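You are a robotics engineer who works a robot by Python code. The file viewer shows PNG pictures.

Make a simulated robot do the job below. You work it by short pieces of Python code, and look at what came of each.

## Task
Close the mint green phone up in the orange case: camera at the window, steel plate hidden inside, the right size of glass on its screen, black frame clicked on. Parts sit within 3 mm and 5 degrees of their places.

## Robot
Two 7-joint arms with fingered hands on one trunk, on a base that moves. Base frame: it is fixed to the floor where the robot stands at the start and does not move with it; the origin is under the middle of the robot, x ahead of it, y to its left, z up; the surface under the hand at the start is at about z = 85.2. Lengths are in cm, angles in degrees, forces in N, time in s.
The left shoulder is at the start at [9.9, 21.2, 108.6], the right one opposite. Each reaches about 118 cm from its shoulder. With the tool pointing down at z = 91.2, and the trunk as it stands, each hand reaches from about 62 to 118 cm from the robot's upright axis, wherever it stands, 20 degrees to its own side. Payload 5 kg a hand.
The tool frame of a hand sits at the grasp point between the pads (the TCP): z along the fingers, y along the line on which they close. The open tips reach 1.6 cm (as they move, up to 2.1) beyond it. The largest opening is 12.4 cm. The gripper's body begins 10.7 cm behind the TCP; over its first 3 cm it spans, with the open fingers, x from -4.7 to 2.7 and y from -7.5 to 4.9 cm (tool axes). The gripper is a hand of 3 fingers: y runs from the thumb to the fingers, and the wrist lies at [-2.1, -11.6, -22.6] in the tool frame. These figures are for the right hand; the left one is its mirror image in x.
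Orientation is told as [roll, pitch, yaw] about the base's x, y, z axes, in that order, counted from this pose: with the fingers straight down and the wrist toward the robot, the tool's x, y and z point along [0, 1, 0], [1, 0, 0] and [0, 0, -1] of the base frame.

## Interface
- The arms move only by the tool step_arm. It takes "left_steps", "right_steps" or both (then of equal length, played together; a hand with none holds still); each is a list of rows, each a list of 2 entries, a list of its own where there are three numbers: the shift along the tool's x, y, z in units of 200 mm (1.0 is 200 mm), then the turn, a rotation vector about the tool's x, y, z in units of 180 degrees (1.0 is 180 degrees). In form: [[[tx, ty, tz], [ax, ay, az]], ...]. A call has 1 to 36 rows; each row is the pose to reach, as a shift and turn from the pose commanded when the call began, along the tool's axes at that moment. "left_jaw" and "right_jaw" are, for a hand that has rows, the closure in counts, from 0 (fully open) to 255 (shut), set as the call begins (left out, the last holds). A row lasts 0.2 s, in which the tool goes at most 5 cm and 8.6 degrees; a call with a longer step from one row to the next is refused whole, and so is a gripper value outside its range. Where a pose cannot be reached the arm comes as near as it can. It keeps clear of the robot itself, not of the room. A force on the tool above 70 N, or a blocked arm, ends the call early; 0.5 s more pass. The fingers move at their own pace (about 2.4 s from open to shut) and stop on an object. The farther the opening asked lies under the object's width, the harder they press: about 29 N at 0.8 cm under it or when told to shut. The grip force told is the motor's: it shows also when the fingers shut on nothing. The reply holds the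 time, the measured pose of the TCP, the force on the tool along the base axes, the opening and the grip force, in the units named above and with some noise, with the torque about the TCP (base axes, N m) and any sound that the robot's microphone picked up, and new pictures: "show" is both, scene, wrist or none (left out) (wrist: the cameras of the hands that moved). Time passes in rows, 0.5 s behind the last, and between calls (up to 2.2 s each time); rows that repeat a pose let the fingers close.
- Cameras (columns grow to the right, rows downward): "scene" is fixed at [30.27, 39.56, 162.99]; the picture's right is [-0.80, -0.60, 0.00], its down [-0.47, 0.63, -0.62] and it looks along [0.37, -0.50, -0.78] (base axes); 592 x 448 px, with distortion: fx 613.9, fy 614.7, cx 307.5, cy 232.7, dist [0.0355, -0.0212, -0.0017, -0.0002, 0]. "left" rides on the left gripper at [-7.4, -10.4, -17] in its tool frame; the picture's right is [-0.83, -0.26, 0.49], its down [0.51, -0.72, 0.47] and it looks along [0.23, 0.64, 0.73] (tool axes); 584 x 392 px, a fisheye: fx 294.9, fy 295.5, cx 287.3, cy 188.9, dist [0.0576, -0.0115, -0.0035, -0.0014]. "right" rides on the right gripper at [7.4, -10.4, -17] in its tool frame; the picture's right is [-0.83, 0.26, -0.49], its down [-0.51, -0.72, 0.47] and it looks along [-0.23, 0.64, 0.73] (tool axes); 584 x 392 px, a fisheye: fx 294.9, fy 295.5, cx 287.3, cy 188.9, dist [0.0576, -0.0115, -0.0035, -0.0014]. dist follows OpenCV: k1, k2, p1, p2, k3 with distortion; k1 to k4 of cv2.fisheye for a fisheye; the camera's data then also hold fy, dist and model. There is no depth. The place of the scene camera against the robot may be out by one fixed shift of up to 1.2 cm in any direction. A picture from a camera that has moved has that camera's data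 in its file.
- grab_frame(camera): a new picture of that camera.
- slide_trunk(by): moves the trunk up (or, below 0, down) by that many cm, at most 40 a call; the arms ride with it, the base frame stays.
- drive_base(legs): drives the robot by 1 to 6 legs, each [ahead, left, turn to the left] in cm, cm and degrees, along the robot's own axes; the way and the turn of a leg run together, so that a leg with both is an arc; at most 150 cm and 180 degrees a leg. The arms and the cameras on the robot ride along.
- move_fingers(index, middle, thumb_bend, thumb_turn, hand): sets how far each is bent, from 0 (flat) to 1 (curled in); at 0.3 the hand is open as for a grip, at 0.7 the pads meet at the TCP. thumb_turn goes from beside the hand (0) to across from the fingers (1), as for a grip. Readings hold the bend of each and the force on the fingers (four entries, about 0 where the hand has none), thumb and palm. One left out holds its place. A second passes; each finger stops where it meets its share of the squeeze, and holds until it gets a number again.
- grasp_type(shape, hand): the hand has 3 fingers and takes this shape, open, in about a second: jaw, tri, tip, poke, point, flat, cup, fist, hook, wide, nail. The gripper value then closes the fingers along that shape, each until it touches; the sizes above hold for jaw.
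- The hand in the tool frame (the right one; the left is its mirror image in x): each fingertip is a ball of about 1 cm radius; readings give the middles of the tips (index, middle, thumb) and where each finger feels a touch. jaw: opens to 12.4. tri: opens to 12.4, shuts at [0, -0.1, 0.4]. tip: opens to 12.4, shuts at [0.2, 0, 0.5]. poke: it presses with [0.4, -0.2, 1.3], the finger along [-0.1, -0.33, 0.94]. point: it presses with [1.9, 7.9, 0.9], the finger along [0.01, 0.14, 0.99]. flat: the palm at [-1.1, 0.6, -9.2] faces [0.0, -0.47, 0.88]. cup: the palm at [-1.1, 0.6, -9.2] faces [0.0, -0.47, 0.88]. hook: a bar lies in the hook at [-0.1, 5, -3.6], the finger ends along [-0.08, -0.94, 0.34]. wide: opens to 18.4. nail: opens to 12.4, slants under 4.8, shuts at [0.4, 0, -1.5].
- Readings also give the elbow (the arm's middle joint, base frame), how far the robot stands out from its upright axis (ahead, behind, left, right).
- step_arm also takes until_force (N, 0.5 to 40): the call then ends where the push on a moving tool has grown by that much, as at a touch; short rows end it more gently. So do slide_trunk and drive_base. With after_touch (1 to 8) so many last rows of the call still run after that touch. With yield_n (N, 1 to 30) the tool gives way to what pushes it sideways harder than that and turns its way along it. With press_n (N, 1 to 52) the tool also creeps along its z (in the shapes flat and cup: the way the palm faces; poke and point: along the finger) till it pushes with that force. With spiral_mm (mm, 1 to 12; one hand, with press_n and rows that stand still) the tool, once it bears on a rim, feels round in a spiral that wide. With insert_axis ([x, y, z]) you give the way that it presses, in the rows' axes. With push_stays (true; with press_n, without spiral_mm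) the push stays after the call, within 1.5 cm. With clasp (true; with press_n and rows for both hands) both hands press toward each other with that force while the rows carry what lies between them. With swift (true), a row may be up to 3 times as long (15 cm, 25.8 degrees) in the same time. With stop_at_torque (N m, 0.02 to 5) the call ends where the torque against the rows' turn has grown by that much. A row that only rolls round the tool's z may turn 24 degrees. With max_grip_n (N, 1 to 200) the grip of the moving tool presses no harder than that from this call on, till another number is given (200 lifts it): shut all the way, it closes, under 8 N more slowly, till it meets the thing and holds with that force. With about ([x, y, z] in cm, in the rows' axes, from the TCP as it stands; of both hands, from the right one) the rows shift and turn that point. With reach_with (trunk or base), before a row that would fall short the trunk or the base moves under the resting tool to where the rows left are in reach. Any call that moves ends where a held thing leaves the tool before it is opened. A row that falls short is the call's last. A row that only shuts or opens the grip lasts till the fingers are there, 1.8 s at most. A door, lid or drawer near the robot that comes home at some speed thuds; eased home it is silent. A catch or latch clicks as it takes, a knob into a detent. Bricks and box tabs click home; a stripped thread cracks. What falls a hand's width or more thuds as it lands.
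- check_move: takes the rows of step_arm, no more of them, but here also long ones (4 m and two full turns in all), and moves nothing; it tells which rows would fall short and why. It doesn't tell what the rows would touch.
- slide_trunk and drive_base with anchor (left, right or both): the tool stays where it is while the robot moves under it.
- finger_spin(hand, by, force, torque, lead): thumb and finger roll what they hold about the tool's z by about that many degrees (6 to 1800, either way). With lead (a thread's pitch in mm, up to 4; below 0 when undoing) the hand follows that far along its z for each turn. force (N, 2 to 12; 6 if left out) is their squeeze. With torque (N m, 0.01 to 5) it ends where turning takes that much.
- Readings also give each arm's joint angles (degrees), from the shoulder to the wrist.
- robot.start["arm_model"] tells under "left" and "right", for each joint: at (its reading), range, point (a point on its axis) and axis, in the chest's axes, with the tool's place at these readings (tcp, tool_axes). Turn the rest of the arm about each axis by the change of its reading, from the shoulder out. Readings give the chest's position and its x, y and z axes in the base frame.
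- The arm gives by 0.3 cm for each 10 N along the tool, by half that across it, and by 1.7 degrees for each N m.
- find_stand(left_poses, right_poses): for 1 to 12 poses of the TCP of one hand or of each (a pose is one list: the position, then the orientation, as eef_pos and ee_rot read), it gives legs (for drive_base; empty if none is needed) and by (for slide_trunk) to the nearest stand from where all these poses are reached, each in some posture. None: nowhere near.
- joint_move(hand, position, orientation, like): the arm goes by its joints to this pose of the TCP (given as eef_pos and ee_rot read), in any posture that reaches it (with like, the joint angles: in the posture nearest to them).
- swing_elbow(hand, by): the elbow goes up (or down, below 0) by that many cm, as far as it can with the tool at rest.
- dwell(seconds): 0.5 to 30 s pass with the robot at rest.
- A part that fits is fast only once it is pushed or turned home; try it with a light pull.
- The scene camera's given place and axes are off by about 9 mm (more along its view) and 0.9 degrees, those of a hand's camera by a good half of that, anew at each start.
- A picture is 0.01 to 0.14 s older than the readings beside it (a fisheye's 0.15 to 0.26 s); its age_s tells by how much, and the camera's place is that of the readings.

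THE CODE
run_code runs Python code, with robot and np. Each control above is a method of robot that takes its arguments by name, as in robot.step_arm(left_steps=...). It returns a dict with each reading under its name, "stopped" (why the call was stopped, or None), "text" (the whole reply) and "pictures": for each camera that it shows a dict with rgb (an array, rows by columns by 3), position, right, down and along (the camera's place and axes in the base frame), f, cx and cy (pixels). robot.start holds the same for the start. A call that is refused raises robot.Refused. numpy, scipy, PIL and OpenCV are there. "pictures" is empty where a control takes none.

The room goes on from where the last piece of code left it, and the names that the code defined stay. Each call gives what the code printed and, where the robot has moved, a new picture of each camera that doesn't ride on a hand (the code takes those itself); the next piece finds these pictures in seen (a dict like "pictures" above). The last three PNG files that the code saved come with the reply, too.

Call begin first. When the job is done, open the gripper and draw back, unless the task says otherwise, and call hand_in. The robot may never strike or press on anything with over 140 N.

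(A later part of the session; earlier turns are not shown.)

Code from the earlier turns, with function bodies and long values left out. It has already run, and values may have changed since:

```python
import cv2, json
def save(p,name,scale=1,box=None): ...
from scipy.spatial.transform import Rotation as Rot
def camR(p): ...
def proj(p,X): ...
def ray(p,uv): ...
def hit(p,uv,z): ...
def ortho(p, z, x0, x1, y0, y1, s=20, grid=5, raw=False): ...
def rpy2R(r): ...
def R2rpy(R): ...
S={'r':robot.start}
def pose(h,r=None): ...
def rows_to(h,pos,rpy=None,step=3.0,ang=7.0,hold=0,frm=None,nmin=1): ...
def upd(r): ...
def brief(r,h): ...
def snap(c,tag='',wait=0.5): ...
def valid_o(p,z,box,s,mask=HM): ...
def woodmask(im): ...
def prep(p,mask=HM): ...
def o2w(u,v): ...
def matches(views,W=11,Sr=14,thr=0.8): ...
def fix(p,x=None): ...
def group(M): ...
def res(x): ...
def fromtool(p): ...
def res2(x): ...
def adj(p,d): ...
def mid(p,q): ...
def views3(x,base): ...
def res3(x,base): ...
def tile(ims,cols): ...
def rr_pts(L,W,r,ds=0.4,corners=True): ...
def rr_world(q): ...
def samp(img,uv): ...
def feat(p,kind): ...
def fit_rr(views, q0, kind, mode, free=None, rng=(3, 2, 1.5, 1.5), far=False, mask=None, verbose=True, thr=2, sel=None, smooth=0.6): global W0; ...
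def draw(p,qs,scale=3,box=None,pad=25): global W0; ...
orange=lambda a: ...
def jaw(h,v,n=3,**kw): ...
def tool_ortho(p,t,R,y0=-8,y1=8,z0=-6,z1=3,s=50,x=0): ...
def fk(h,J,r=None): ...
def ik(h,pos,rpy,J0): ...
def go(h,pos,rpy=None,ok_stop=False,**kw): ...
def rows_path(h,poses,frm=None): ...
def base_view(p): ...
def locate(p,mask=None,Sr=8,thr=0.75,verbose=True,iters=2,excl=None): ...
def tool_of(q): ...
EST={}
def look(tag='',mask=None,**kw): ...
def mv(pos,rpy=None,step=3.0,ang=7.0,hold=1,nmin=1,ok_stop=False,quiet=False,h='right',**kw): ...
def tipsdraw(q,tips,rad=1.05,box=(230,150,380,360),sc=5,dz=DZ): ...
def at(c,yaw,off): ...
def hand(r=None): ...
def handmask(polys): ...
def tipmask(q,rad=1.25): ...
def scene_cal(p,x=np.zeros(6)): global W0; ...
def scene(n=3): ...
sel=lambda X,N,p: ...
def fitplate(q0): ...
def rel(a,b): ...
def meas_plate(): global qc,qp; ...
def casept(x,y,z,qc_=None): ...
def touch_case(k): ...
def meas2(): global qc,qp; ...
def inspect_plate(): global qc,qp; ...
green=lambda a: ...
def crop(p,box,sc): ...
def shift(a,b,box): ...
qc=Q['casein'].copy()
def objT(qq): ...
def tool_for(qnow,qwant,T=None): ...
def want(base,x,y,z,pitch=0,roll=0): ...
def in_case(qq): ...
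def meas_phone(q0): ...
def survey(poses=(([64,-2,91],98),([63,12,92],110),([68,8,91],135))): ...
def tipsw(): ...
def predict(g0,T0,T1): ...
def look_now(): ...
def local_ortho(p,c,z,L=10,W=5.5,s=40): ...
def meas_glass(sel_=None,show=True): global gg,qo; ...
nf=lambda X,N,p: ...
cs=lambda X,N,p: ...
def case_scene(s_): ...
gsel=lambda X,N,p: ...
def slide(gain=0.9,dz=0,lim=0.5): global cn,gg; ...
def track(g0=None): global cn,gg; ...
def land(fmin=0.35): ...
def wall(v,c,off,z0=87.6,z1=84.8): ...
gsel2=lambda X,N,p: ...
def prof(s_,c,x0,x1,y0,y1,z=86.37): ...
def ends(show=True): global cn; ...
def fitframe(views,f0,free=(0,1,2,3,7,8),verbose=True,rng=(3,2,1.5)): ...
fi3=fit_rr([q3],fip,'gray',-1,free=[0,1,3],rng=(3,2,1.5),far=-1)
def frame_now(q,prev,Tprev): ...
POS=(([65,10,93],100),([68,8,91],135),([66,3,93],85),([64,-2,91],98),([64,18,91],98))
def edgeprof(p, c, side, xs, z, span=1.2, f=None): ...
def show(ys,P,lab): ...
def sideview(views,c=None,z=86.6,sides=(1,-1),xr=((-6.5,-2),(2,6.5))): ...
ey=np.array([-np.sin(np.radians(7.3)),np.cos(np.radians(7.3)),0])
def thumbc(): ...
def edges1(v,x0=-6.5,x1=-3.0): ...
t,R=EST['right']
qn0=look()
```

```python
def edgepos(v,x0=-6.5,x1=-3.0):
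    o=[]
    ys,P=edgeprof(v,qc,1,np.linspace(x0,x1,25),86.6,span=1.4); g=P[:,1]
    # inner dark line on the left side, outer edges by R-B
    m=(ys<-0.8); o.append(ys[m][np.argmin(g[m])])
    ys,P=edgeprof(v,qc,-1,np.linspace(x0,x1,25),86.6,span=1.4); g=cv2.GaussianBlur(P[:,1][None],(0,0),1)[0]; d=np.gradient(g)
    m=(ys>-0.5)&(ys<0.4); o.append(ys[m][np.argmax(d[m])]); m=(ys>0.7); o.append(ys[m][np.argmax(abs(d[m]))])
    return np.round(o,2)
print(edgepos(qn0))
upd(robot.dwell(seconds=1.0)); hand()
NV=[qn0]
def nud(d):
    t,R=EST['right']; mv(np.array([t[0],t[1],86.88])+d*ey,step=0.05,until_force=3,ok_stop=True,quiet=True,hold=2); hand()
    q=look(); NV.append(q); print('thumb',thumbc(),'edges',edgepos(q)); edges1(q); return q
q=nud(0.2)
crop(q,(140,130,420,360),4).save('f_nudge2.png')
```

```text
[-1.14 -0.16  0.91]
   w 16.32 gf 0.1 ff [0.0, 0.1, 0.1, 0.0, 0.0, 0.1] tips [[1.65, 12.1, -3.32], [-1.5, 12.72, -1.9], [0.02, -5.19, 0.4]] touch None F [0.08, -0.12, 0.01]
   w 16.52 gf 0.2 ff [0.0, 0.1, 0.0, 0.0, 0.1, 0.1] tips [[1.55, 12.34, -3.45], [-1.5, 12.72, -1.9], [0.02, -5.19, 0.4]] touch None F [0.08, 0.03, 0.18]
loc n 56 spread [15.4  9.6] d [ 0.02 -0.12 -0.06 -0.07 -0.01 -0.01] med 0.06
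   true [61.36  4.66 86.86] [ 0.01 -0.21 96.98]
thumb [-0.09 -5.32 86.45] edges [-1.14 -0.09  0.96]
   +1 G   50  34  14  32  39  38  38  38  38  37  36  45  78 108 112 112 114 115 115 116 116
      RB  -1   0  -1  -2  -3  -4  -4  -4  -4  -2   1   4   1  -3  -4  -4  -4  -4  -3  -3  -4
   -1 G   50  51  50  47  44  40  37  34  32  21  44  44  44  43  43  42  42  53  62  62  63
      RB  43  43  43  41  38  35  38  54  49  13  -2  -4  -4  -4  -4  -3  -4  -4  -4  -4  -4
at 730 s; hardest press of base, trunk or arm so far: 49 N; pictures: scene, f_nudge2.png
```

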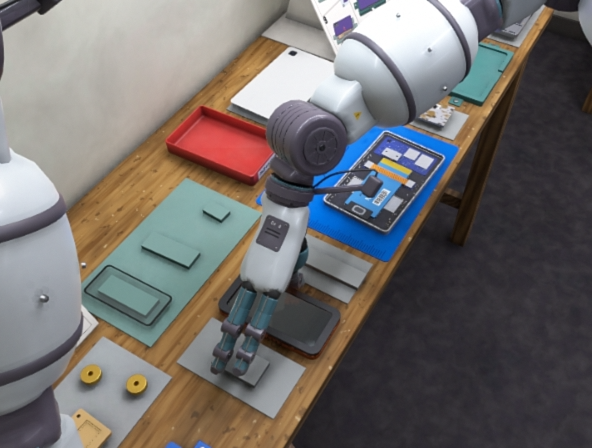

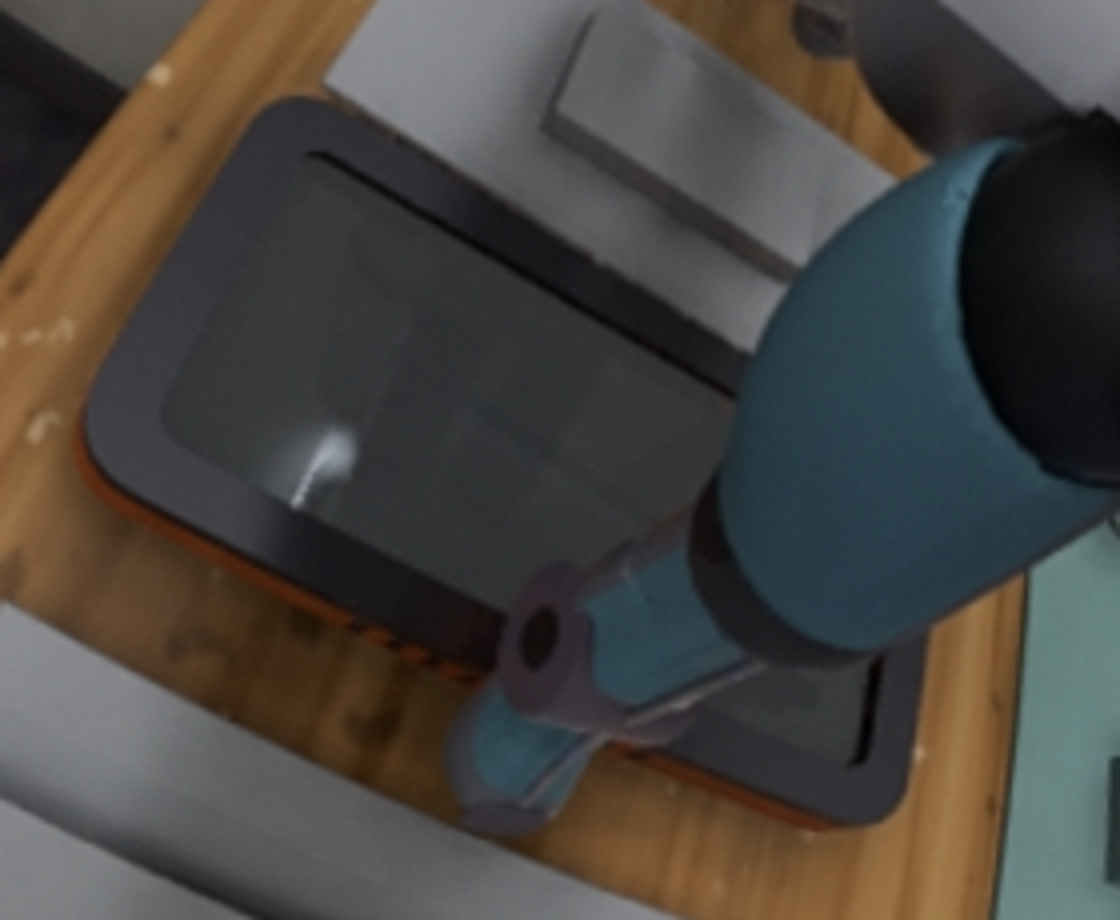

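```python
q=nud(0.08)
crop(q,(140,130,420,360),4).save('f_nudge3.png')
```

```text
w 16.53 gf 0.1 ff [0.0, 0.1, 0.0, 0.1, 0.1, 0.1] tips [[1.72, 12.33, -3.54], [-1.5, 12.72, -1.9], [0.05, -5.39, 0.32]] touch None F [0.31, -0.16, -0.15]
loc n 56 spread [14.7  9.4] d [-0.05 -0.06 -0.04 -0.02 -0.   -0.06] med 0.07
   true [61.31  4.75 86.86] [ 0.01 -0.21 96.99]
thumb [-0.16 -5.43 86.52] edges [-1.12  0.02  1.05]
   +1 G   49  36  24  33  34  34  34  34  33  34  39  46  71 100 106 107 108 108 109 109 109
      RB   0   0  -1  -3  -3  -3  -3  -3  -1   7  17  15   4  -2  -4  -4  -3  -3  -4  -4  -3
   -1 G   47  48  47  46  43  39  37  32  32  29  24  38  38  37  37  37  37  38  55  57  57
      RB  41  41  41  40  37  34  36  50  61  40   5  -2  -3  -3  -3  -3  -3  -3  -4  -4  -4
at 732 s; hardest press of base, trunk or arm so far: 49 N; pictures: scene, f_nudge3.png
```

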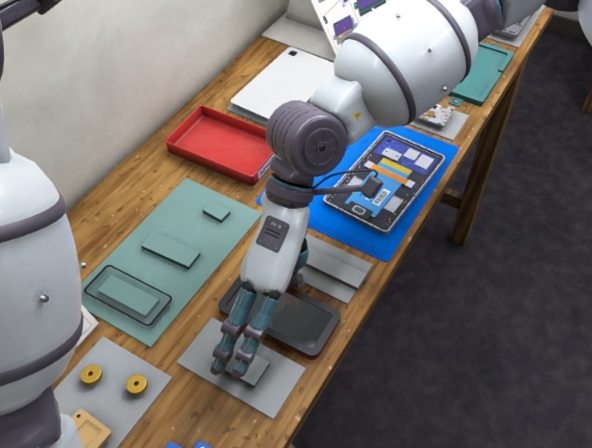

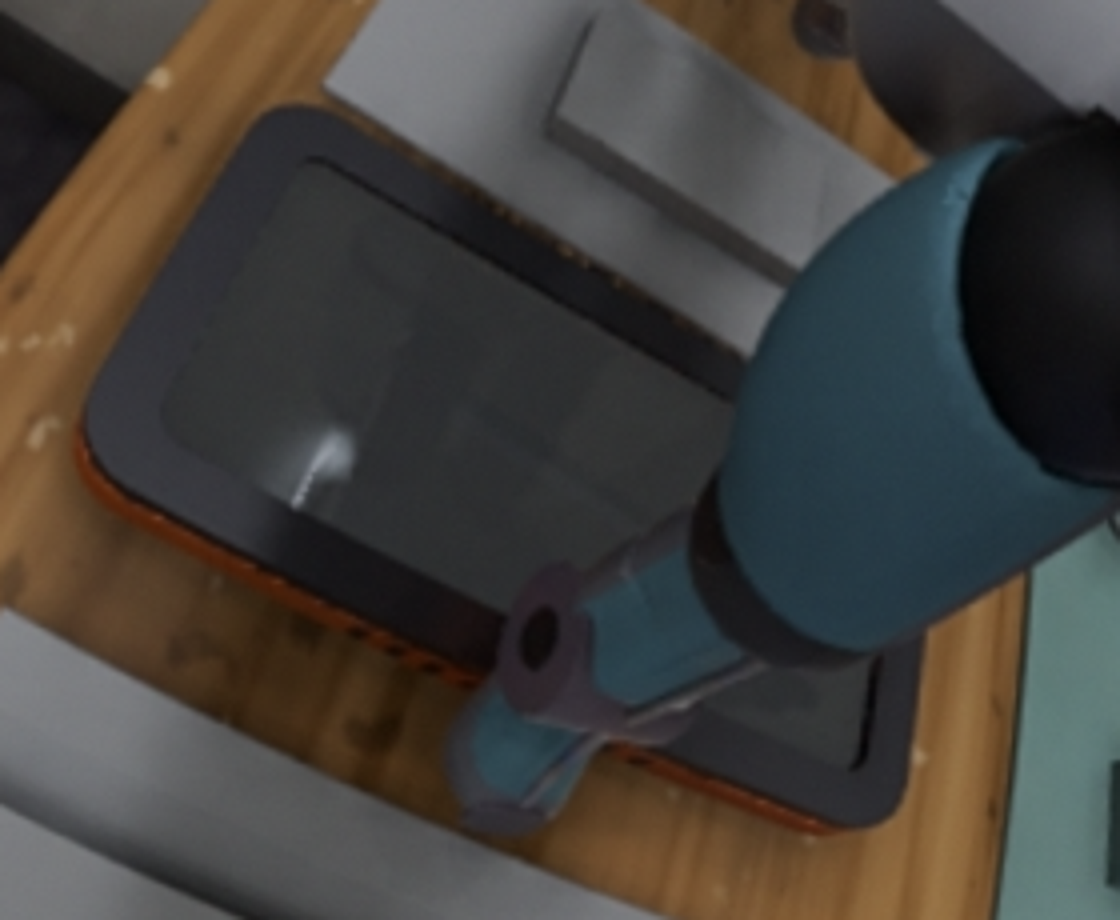

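```python
t,R=EST['right']
mv(t-0.35*ey+[0,0,0.1],step=0.1,until_force=3,ok_stop=True,quiet=True); hand(); look()
t,R=EST['right']
mv(t+[0,0,5],step=1.0,quiet=True)
upd(robot.grasp_type(shape='jaw',hand='right')); jaw('right',0,8,max_grip_n=200); hand()
VB=survey(POS)
for v in VB: v['mask']=tipmask(v)
fB=fitframe(VB,np.array([61.4,4.8,86.55,7.3,16.71,8.4,1.37,0,0]),free=(0,1,2,3,7,8))
print('rel',rel(fB,qc).round(2))
sideview(VB)
tile([draw(v,[fB],3) for v in VB[:4]],2).save('f_survB2.png')
sB=scene(6); crop(sB,(210,255,360,370),8).save('f_survB_s.png')
```

```text
w 16.58 gf 0.2 ff [0.1, 0.0, 0.0, 0.1, 0.0, 0.0] tips [[1.72, 12.33, -3.54], [-1.5, 12.72, -1.9], [0.05, -5.39, 0.32]] touch None F [0.5, 0.0, -0.2]
loc n 54 spread [13.2  9.4] d [ 0.02 -0.06 -0.04 -0.02  0.02 -0.06] med 0.07
   true [61.31  4.34 86.97] [-0.   -0.14 96.95]
   w 11.8 gf 0.1 ff [0.1, 0.0, 0.1, 0.0, 0.0, 0.0] tips [[0.88, 6.78, 0.51], [-1.61, 7.17, 0.52], [-0.02, -7.12, 0.16]] touch None F [-0.19, -0.01, 0.19]
loc n 115 spread [18.   4.7] d [-0.02 -0.03 -0.06 -0.06 -0.05  0.02] med 0.06
   true [65.   10.01 92.89] [ -0.01   0.12 100.24]
loc n 17 spread [ 9.2 10.1] d [-0.06 -0.06 -0.05 -0.09 -0.    0.04] med 0.1
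   true [67.96  7.99 91.02] [  0.1    0.17 135.06]
loc n 168 spread [18.1 11. ] d [-0.06 -0.04  0.03 -0.05  0.03  0.03] med 0.05
   true [66.16  2.99 93.02] [-0.13 -0.2  84.93]
loc n 114 spread [17. 11.] d [-0.04  0.02 -0.07 -0.03  0.02 -0.01] med 0.06
   true [63.96 -1.78 90.96] [ 0.04  0.2  97.89]
loc n 96 spread [15.2  1.9] d [-0.04 -0.09 -0.03 -0.03 -0.01  0.08] med 0.06
   true [63.96 17.73 91.  ] [ 0.11 -0.26 98.03]
[61.405  4.808 86.502  7.336 16.71   8.4    1.37  -0.532  0.348] n 266 med 0.102
rel [0.02 0.01 0.09]
side 1 x -6.5 -2
   y        -14 -13 -11 -10  -8  -7  -6  -4  -3  -1   0   1   3   4   6   7   8  10  11  13  14
  t+0.44 G    46  44  36  46  47  47  47  46  45  45  56  60  60  60  58  70 109 119 119 119 120
         RB   -2  -1  -2  -3  -4  -4  -4  -4  -3   6  27  41  44  43  35  15   0  -4  -4  -5  -4
  t+0.68 G    50  44  34  37  38  38  39  39  38  41  54  60  60  73 105 122 124 125 126 126 127
         RB   -1  -1  -2  -3  -4  -4  -4  -4  -1  10  28  39  34  18   3  -3  -5  -5  -5  -5  -5
  t+0.66 G    49  41  33  41  43  43  43  43  42  46  57  62  59  66 100 121 122 122 122 122 122
         RB   -1  -1  -2  -3  -4  -4  -4  -4   0  11  30  40  35  18   3  -3  -5  -5  -5  -4  -5
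  t+1.01 G    46  38  33  39  41  41  41  40  40  44  62  94 118 127 127 127 128 128 127 127 126
         RB    0  -1  -2  -3  -4  -4  -4  -4  -3  -1  -1  -2  -4  -5  -5  -5  -5  -5  -5  -5  -5
  t+0.11 G    48  47  45  46  46  46  46  47  47  46  38  39  42  48  54  58  57  55  79 111 111
         RB   -2  -2  -2  -3  -4  -4  -4  -4  -4  -2  12  24  29  35  41  44  43  35  12  -1  -3
side 1 x 2 6.5
   y        -14 -13 -11 -10  -8  -7  -6  -4  -3  -1   0   1   3   4   6   7   8  10  11  13  14
  t+0.44 G    44  44  32  24  24  24  25  25  24  25  29  30  31  34  57  82  86  88  89  89  88
         RB   -2   0   0  -1  -1  -1  -1  -1   0   6  19  28  28  20   8   0  -1  -1  -1  -1  -1
  t+0.68 G    47  45  31  24  24  24  24  24  24  26  35  42  60  85  96  97  98  98  99  99  99
         RB    0   0   0  -2  -2  -3  -3  -3  -1   6  18  18   8   0  -2  -3  -3  -3  -3  -3  -3
  t+0.66 G    46  43  31  27  28  29  29  28  28  30  35  39  55  83  98 101 101 103 103 104 105
         RB   -1  -1   0  -1  -1  -2  -2  -2   0   7  16  17  10   1  -1  -2  -2  -2  -2  -2  -2
  t+0.11 G    45  45  42  27  26  25  25  25  25  25  18  16  20  29  33  35  35  63  77  79  79
         RB   -2  -2  -2  -1  -1  -1  -1  -1  -1   0  10  21  25  27  28  25  16   1  -5  -6  -6
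side -1 x -6.5 -2
   y        -14 -13 -11 -10  -8  -7  -6  -4  -3  -1   0   1   3   4   6   7   8  10  11  13  14
  t+0.08 G    62  63  64  63  62  60  57  51  47  43  44  50  50  51  51  51  51  49  47  48  49
         RB   47  47  48  47  46  44  42  38  37  40  27   0  -5  -5  -5  -5  -4  -4  -3  -3  -3
  t+0.28 G    63  63  63  62  60  57  53  51  42  44  33  43  45  45  45  44  44  44  43  44  45
         RB   48  48  48  47  46  43  41  46  58  54  22   0  -4  -5  -5  -5  -5  -4  -3  -3  -2
  t+0.29 G    66  66  65  63  59  56  53  45  34  33  38  58  57  57  57  57  57  56  59  60  58
         RB   46  46  45  43  41  39  38  45  55  41  10  -4  -5  -5  -5  -6  -6  -5  -5  -5  -4
  t+0.61 G    60  58  56  55  50  38  33  37  33  17  31  46  46  45  45  45  45  46  50  52  53
         RB   46  45  43  43  47  57  65  63  45  17   1  -3  -4  -5  -5  -5  -4  -4  -3  -2  -2
side -1 x 2 6.5
   y        -14 -13 -11 -10  -8  -7  -6  -4  -3  -1   0   1   3   4   6   7   8  10  11  13  14
  t+0.08 G    69  68  65  63  61  60  57  53  50  46  38  28  29  28  28  28  28  29  43  45  46
         RB   61  60  57  55  54  53  50  46  44  44  29   4  -2  -2  -2  -2  -2  -2  -2  -3  -2
  t+0.28 G    72  71  70  68  65  61  57  52  35  36  28  44  45  45  45  44  44  43  44  45  45
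         RB   57  56  55  53  51  47  44  45  53  49  17  -1  -4  -4  -4  -4  -4  -4  -3  -3  -2
  t+0.29 G    64  62  60  58  55  53  50  43  34  33  24  26  27  27  27  27  27  31  46  48  48
         RB   56  55  54  52  49  47  46  48  52  41  16   1  -1  -1  -1  -1  -1  -2  -2  -2  -2
  t+0.61 G    63  62  62  60  51  34  28  32  28  17  25  36  36  36  36  35  35  38  46  49  49
         RB   52  50  49  48  49  53  57  55  41  20   4  -1  -3  -3  -3  -3  -3  -3  -2  -2  -2
at 757 s; hardest press of base, trunk or arm so far: 49 N; pictures: scene, f_survB2.png, f_survB_s.png
```

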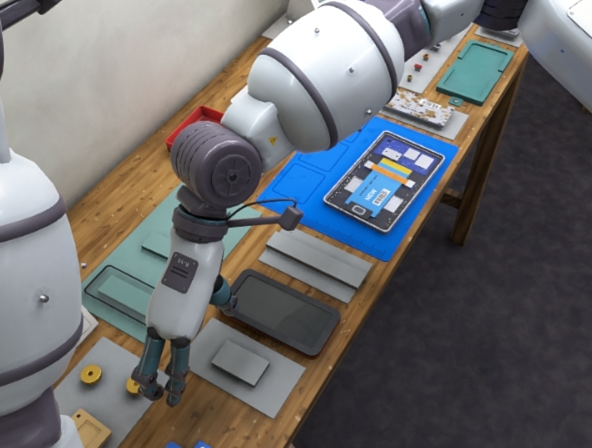

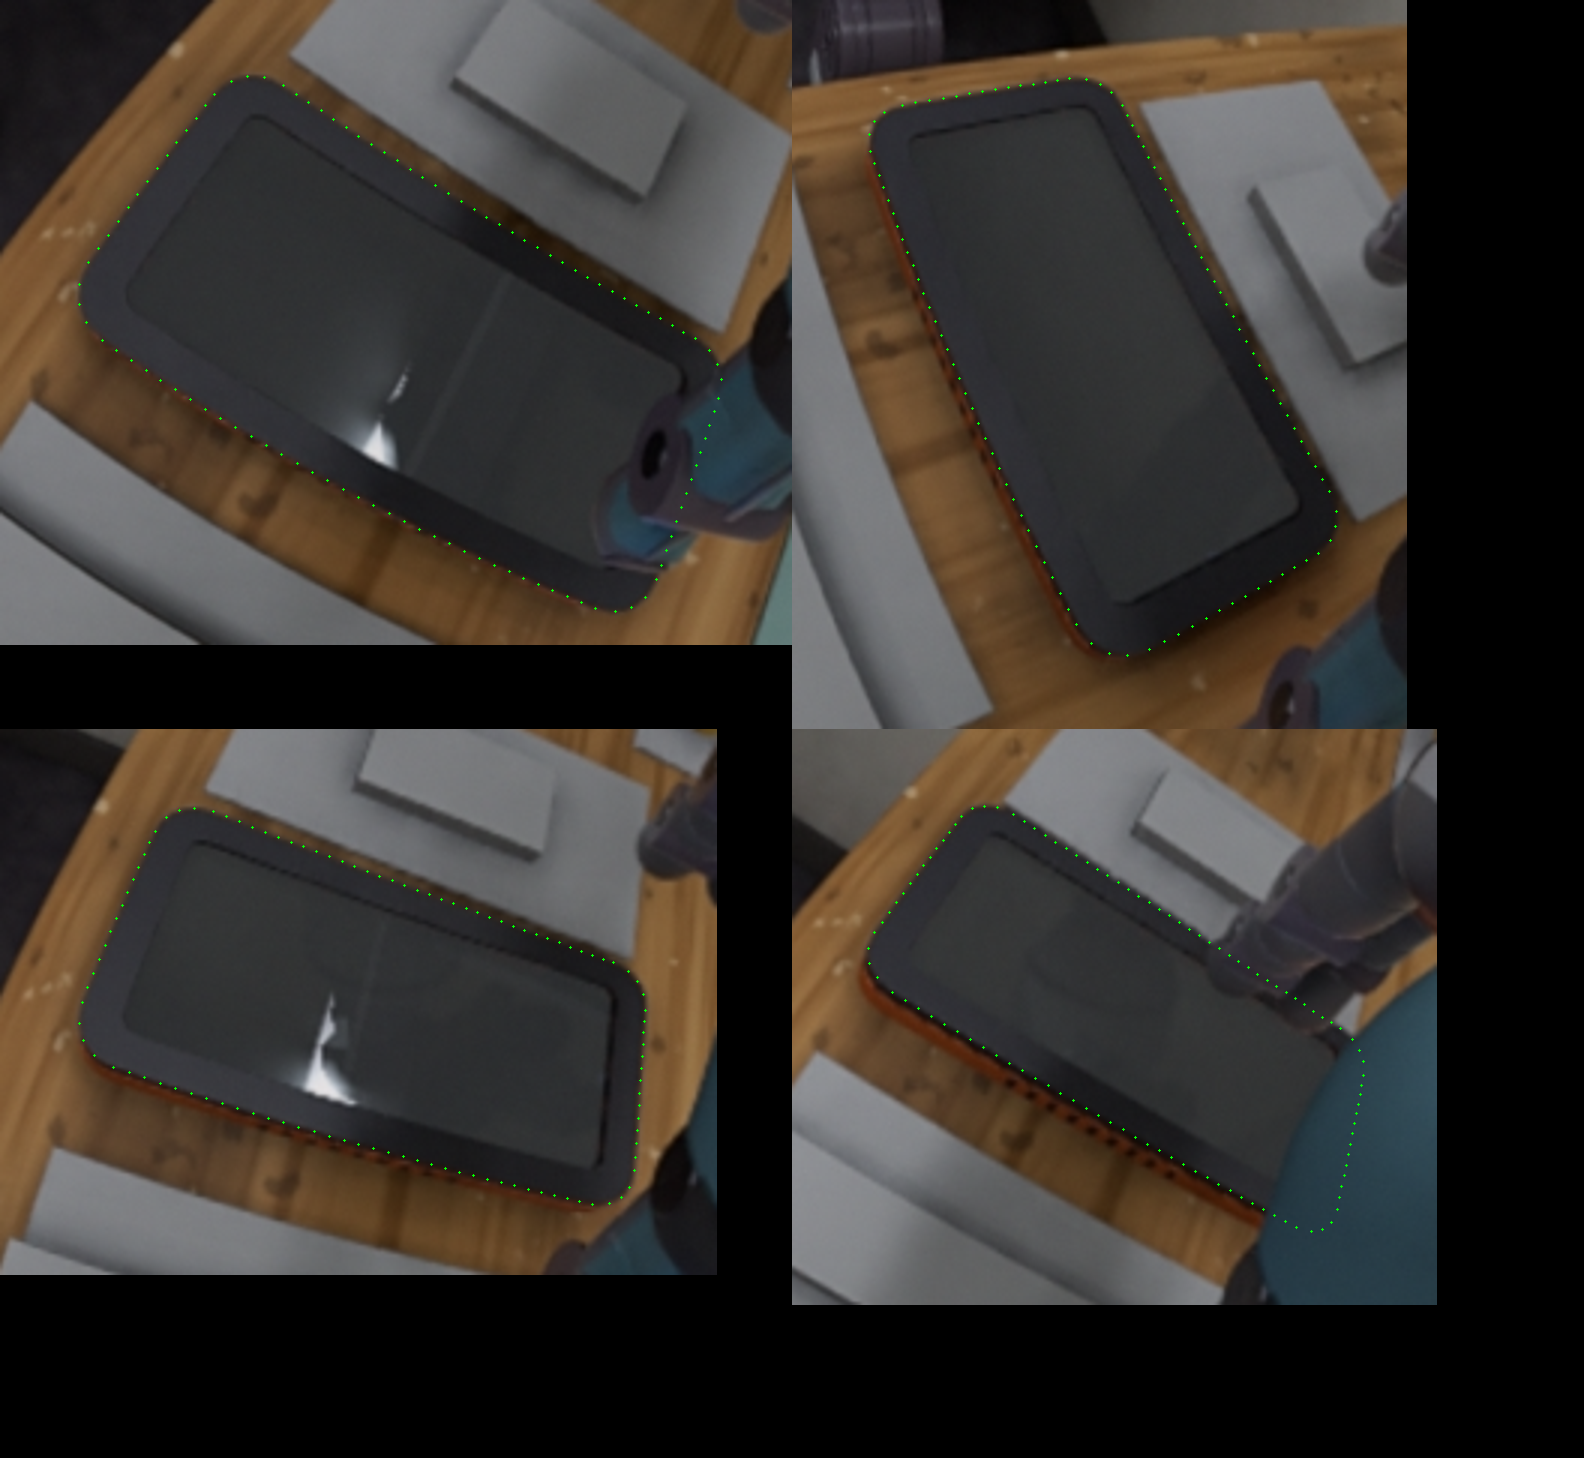

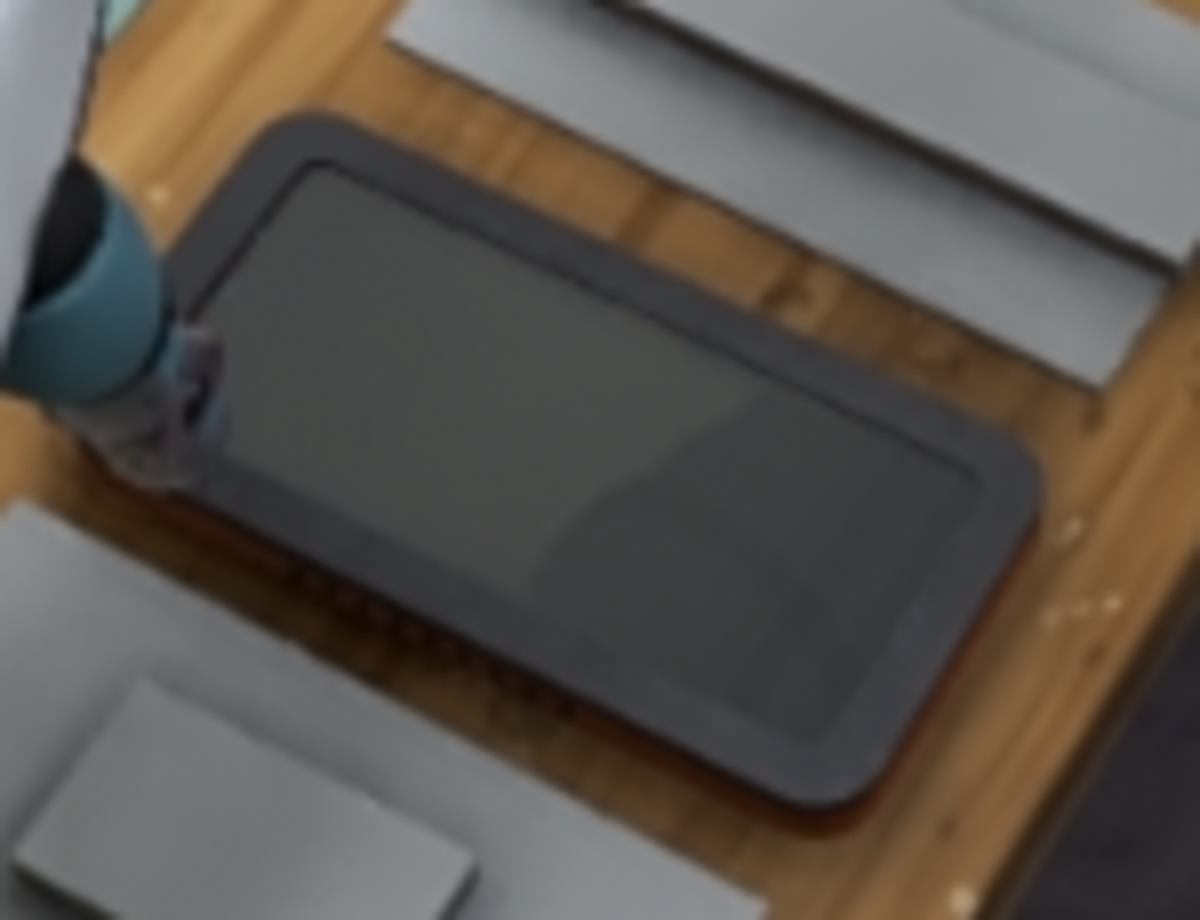

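```python
look_now()
mv([60,8,94],[0,0,97.3],quiet=True)
upd(robot.grasp_type(shape='poke',hand='right')); upd(robot.dwell(seconds=2)); hand(); print(S['r']['right_bend'],S['r']['right_shape'])
fd=np.array([-0.1,-0.33,0.94]); fd/=np.linalg.norm(fd); PK=np.array([0.4,-0.2,1.3])
def pokeR(yaw,frac=1.0):
    R=rpy2R([0,0,yaw]); a=R@fd; ax=np.cross(a,[0,0,-1]); ang=np.arcsin(np.linalg.norm(ax))
    return Rot.from_rotvec(ax/np.linalg.norm(ax)*ang*frac).as_matrix()@R
Rp=pokeR(97.3); print(R2rpy(Rp).round(1))
for tp in S['r']['right_fingertips']: print((Rp@(np.array(tp)-PK)).round(2))
print('wrist',(Rp@(np.array([-2.1,-11.6,-22.6])-PK)).round(1),'cam',(Rp@(np.array([7.4,-10.4,-17])-PK)).round(1))
for xy in [(-7.8,0),(7.8,0),(0,3.66),(0,-3.66),(-7.6,3.4),(7.6,3.4),(-7.6,-3.4),(7.6,-3.4)]:
    tgt=casept(*xy,85.5)-Rp@PK
    c=robot.check_move(right_steps=rows_to('right',tgt,R2rpy(Rp),3.0,7.0,1,frm=EST['right'])); print(xy,c['text'][:150].replace('\n',' '))
q=look(); save(q,'poke0.png',2)
```

```text
loc n 82 spread [16.3  1.9] d [-0.03 -0.09 -0.02 -0.03 -0.    0.1 ] med 0.07
   w 0.01 gf 0.0 ff [0.0, 0.0, 0.1, 0.0, 0.1, 0.1] tips [[0.33, 1.33, 0.66], [-1.36, -0.44, -5.65], [5.13, 4.46, -3.73]] touch None F [-0.01, -0.15, 0.0]
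[0.62, 0.93, 0.0, 0.09] poke
[  6.1 -19.2  96.3]
[0.   1.24 1.1 ]
[ 2.74 -2.16  6.27]
[-4.43  2.12  6.73]
wrist [  7.  -17.9  18.4] cam [ -3.3 -16.3  14.5]
(-7.8, 0) every row is in reach right fingertips at the last pose, as now bent (base frame): [[53.7, 5.2, 86.7], [56.3, 1.9, 92.0], [49.2, 6.2, 92.4]]
(7.8, 0) every row is in reach right fingertips at the last pose, as now bent (base frame): [[69.1, 7.2, 86.7], [71.8, 3.8, 92.0], [64.7, 8.2, 92.3]]
(0, 3.66) every row is in reach right fingertips at the last pose, as now bent (base frame): [[61.0, 9.9, 86.7], [63.6, 6.5, 92.0], [56.5, 10.8, 92.3]]
(0, -3.66) every row is in reach right fingertips at the last pose, as now bent (base frame): [[61.9, 2.6, 86.7], [64.5, -0.8, 92.0], [57.4, 3.6, 92.4]]
(-7.6, 3.4) every row is in reach right fingertips at the last pose, as now bent (base frame): [[53.4, 8.6, 86.7], [56.1, 5.3, 92.0], [49.0, 9.6, 92.3]]
(7.6, 3.4) every row is in reach right fingertips at the last pose, as now bent (base frame): [[68.5, 10.6, 86.7], [71.2, 7.2, 92.0], [64.1, 11.5, 92.3]]
(-7.6, -3.4) every row is in reach right fingertips at the last pose, as now bent (base frame): [[54.3, 1.9, 86.7], [56.9, -1.5, 92.0], [49.9, 2.8, 92.4]]
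(7.6, -3.4) every row is in reach right fingertips at the last pose, as now bent (base frame): [[69.4, 3.8, 86.7], [72.0, 0.4, 92.0], [64.9, 4.8, 92.4]]
loc n 69 spread [19.   4.8] d [ 0.01 -0.13 -0.07 -0.05  0.03 -0.08] med 0.07
   true [59.98  8.24 93.9 ] [-0.07  0.38 97.37]
at 766 s; hardest press of base, trunk or arm so far: 49 N; pictures: scene, poke0.png
```

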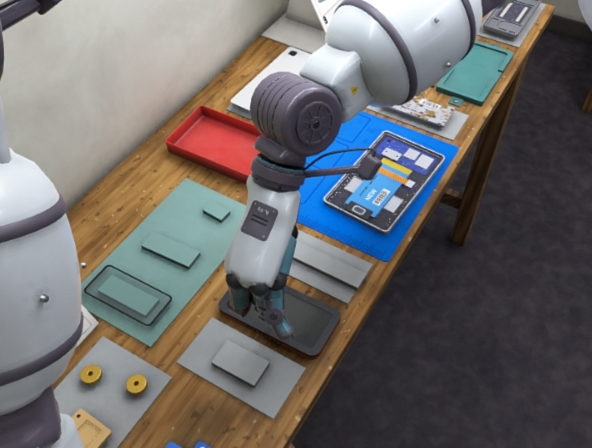

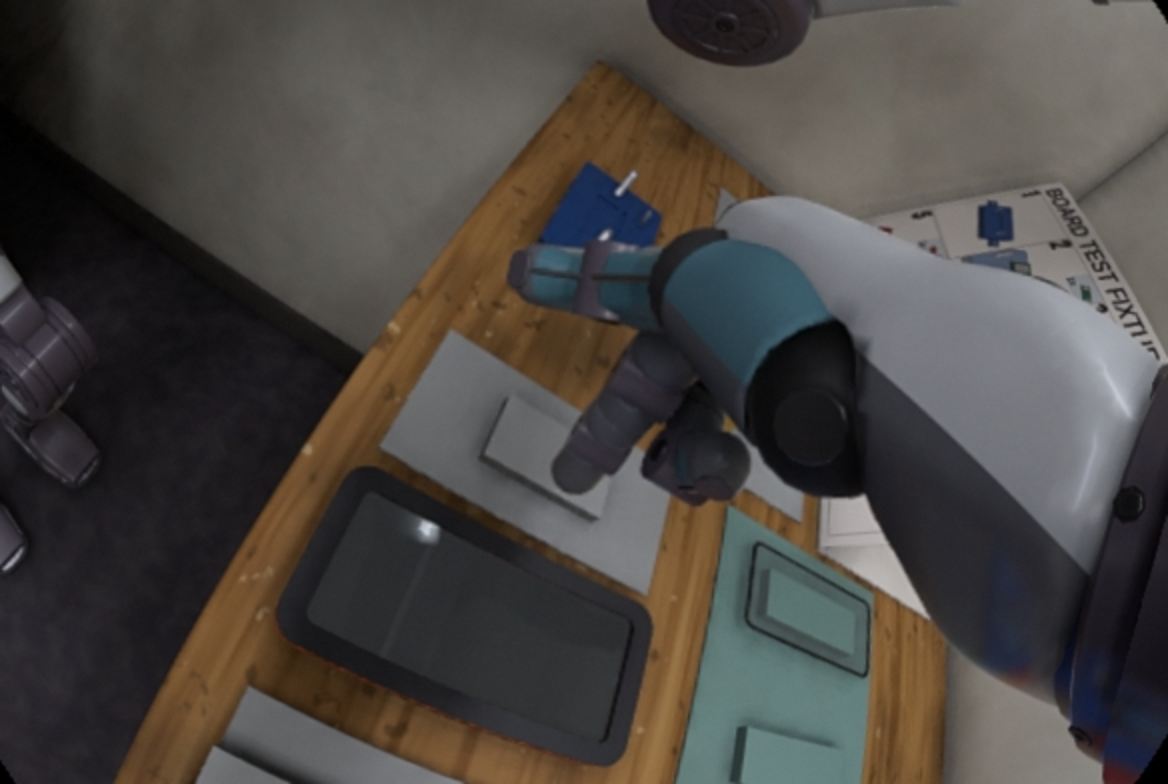

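```python
upd(robot.dwell(seconds=2)); hand(); print(S['r']['right_bend'])
tip=np.array(S['r']['right_fingertips'][0])
def overpt(x,y,zc,R,**kw):
    tip=np.array(S['r']['right_fingertips'][0]); return mv(casept(x,y,zc)-R@tip,R2rpy(R),**kw)
def tipc():
    t,R=EST['right']; o=[]
    for v in (S['r']['right_fingertips'][0],(S['r'].get('right_touch') or [None])[0]):
        if v is None: o.append(None); continue
        w=t+R@np.array(v); o.append(np.r_[rel(np.r_[w,0],qc)[:2],w[2]].round(2))
    return o
overpt(-7.8,0,90,Rp); q=look(); print(tipc())
overpt(-7.8,0,88.2,Rp,step=1.0); q=look(); print(tipc()); hand()
save(q,'poke1.png',2); crop(scene(3),(240,230,400,380),6).save('poke1_s.png')
```

```text
w 0.01 gf 0.1 ff [0.0, 0.1, 0.0, 0.0, 0.0, 0.0] tips [[0.33, 1.19, 0.68], [-1.36, -0.44, -5.65], [5.12, 4.54, -3.7]] touch None F [0.04, 0.15, -0.2]
[0.62, 0.93, 0.0, 0.1]
right t 768.9 pos [54.25, 2.62, 90.45] rot [6.0, -19.4, 96.2] F [0.1, 0.1, -0.1] w 0.01 gf 0.1 J [132.8, 49.5, -101.9, 121.4, -45.5, 38.1, 131.7] stop None
few matches 0
   true [54.16  2.52 90.51] [  6.03 -19.37  96.22]
[array([-7.77,  0.01, 90.26]), None]
right t 770.7 pos [54.15, 2.47, 88.28] rot [6.0, -19.4, 96.2] F [-0.3, 0.1, 1.3] w 0.01 gf 0.0 J [131.1, 49.4, -102.7, 121.2, -46.6, 37.2, 130.6] stop None
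few matches 3
   true [54.15  2.4  88.35] [  6.04 -19.38  96.23]
[array([-7.8 , -0.11, 88.1 ]), None]
   w 0.01 gf 0.1 ff [0.0, 0.0, 0.0, 0.1, 0.1, 0.1] tips [[0.26, 1.19, 0.72], [-1.36, -0.44, -5.65], [5.05, 4.56, -3.57]] touch None F [0.03, -0.17, 0.25]
at 771 s; hardest press of base, trunk or arm so far: 49 N; pictures: scene, poke1.png, poke1_s.png
```

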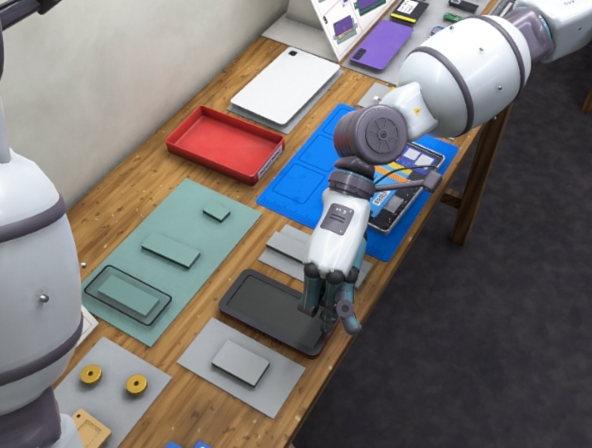

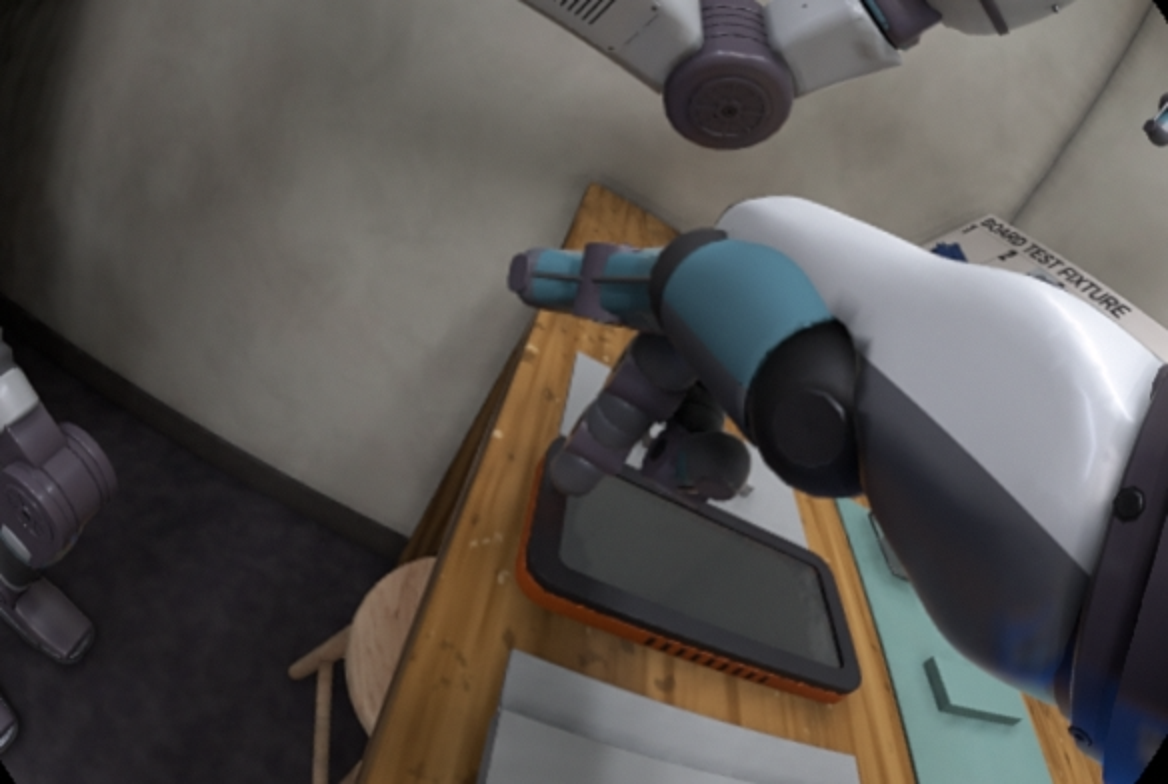

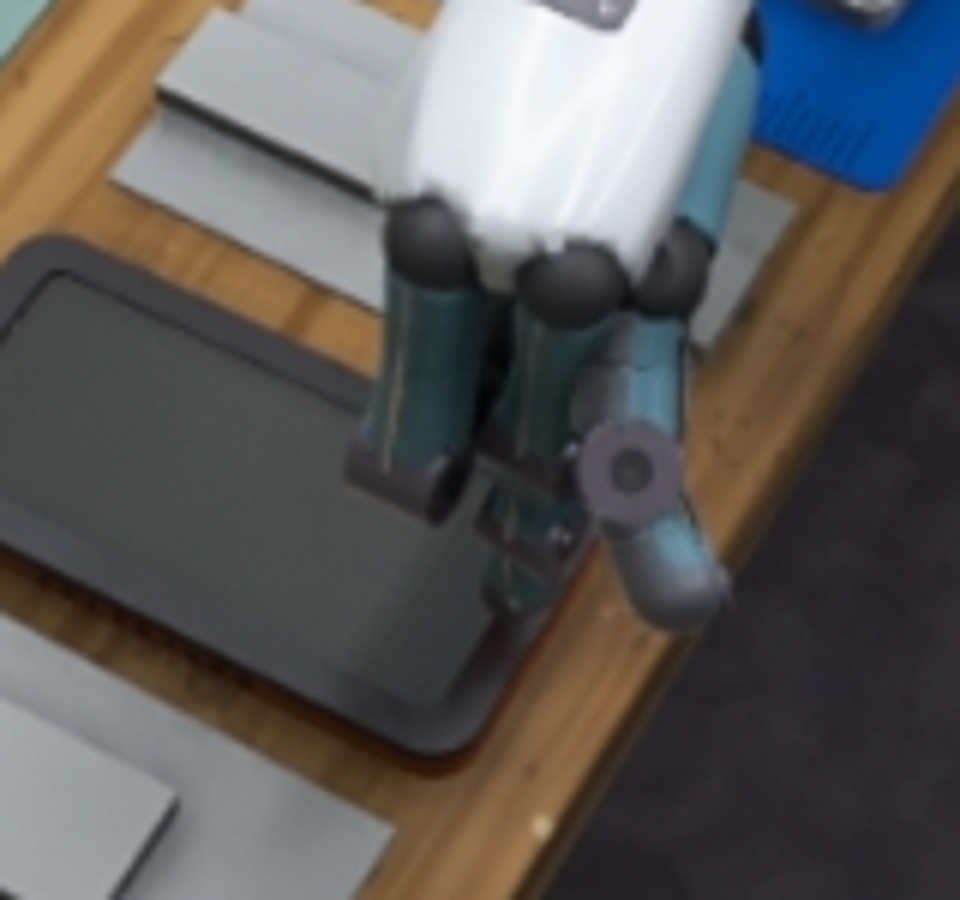

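```python
fiB=fB.copy(); fiB[4:7]=fi3[4:7]
def fullhand(r=None):
    r=r or S['r']; hand(r); print('   M',r['right_moment'],'stopped',r['stopped'], [k for k in r if 'sound' in k.lower() or 'hear' in k.lower()])
t,R=EST['right']
mv(t+[0,0,-1.3],step=0.12,until_force=2.5,ok_stop=True,hold=1); fullhand()
upd(robot.dwell(seconds=0.6)); fullhand()
q=look(); print(tipc())
im=draw(q,[fB,fiB],4,box=(230,190,450,370)); im.save('poke2.png')
```

```text
right t 773.9 pos [54.15, 2.55, 87.52] rot [6.1, -19.4, 96.2] F [0.1, -0.5, 0.6] w 0.01 gf 0.1 J [130.4, 49.2, -103.0, 121.0, -47.0, 36.7, 130.2] stop stopped in row 11 (right hand): the force on the tool changed by as much as was asked; the commanded pose now lies on the row's line, as far along as the tool got
SOUND heard snap
   w 0.01 gf 0.1 ff [1.2, 0.1, 0.1, 0.0, 0.0, 0.0] tips [[0.29, 0.69, 0.58], [-1.36, -0.44, -5.65], [5.21, 4.54, -3.75]] touch [[0.33, 0.43, 1.42], None, None] F [0.1, -0.5, 0.6]
   >> heard: snap
   M [0.01, 0.02, 0.03] stopped stopped in row 11 (right hand): the force on the tool changed by as much as was asked; the commanded pose now lies on the row's line, as far along as the tool got ['heard']
   w 0.01 gf 0.0 ff [1.3, 0.0, 0.0, 0.0, 0.0, 0.0] tips [[0.49, 0.4, 0.5], [-1.36, -0.44, -5.65], [5.19, 4.44, -3.68]] touch [[0.22, 0.29, 1.27], None, None] F [0.11, 0.87, 2.66]
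   M [0.0, -0.01, -0.02] stopped None []
few matches 4
   true [54.18  2.55 87.52] [  5.95 -19.38  96.22]
[array([-8.03, -1.1 , 87.22]), array([-7.66, -0.45, 86.32])]
at 775 s; hardest press of base, trunk or arm so far: 49 N; pictures: scene, poke2.png
```

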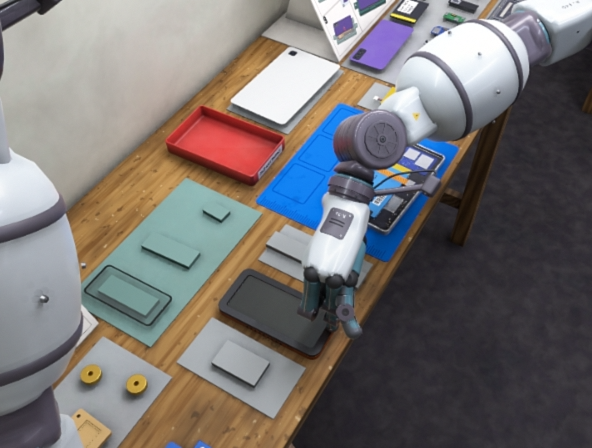

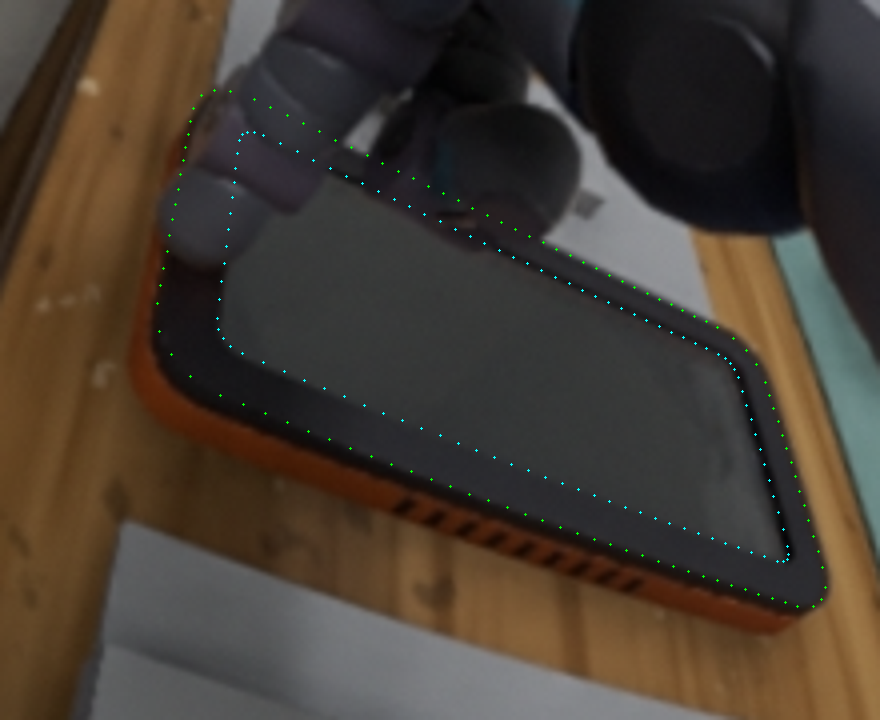

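```python
print(S['r'].get('heard'))
t,R=EST['right']
mv(t+[0,0,-0.9],step=0.06,until_force=9,ok_stop=True,hold=1); fullhand()
upd(robot.dwell(seconds=0.6)); fullhand()
q=look(); print(tipc())
draw(q,[fB,fiB],4,box=(230,190,450,370)).save('poke3.png')
t,R=EST['right']
mv([t[0],t[1],89],step=0.3); fullhand()
```

```text
None
right t 777.2 pos [54.28, 2.63, 87.49] rot [6.2, -19.5, 96.1] F [0.8, 0.2, 0.3] w 0.01 gf 0.0 J [130.1, 49.3, -102.7, 120.9, -46.7, 36.9, 129.9] stop stopped in row 8 (right hand): the force on the tool changed by as much as was asked; the commanded pose now lies on the row's line, as far along as the tool got
   w 0.01 gf 0.0 ff [1.1, 0.1, 0.1, 0.0, 0.1, 0.0] tips [[0.71, 0.05, 0.43], [-1.36, -0.44, -5.65], [5.39, 4.46, -3.68]] touch [[0.57, -0.21, 1.16], None, None] F [0.8, 0.2, 0.3]
   M [0.02, -0.02, 0.02] stopped stopped in row 8 (right hand): the force on the tool changed by as much as was asked; the commanded pose now lies on the row's line, as far along as the tool got []
   w 0.01 gf 0.0 ff [2.7, 0.1, 0.1, 0.0, 0.0, 0.0] tips [[0.4, 0.13, 0.44], [-1.36, -0.44, -5.65], [5.23, 4.46, -3.7]] touch [[0.13, 0.35, 1.35], None, None] F [-0.26, 0.35, 2.25]
   M [0.04, 0.01, 0.0] stopped None []
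few matches 3
   true [54.24  2.52 87.63] [  6.13 -19.62  96.12]
[array([-7.82, -1.09, 87.3 ]), array([-7.77, -0.66, 86.4 ])]
right t 780.0 pos [54.13, 2.58, 88.84] rot [6.1, -19.5, 96.1] F [-0.1, 0.3, -0.3] w 0.01 gf 0.1 J [131.2, 49.4, -102.2, 121.2, -46.3, 37.4, 130.9] stop None
   w 0.01 gf 0.1 ff [0.0, 0.0, 0.0, 0.0, 0.0, 0.1] tips [[0.44, 0.52, 0.58], [-1.36, -0.44, -5.65], [5.18, 4.45, -3.65]] touch None F [-0.1, 0.3, -0.3]
   M [0.01, -0.03, -0.01] stopped None []
at 780 s; hardest press of base, trunk or arm so far: 49 N; pictures: scene, poke3.png
```

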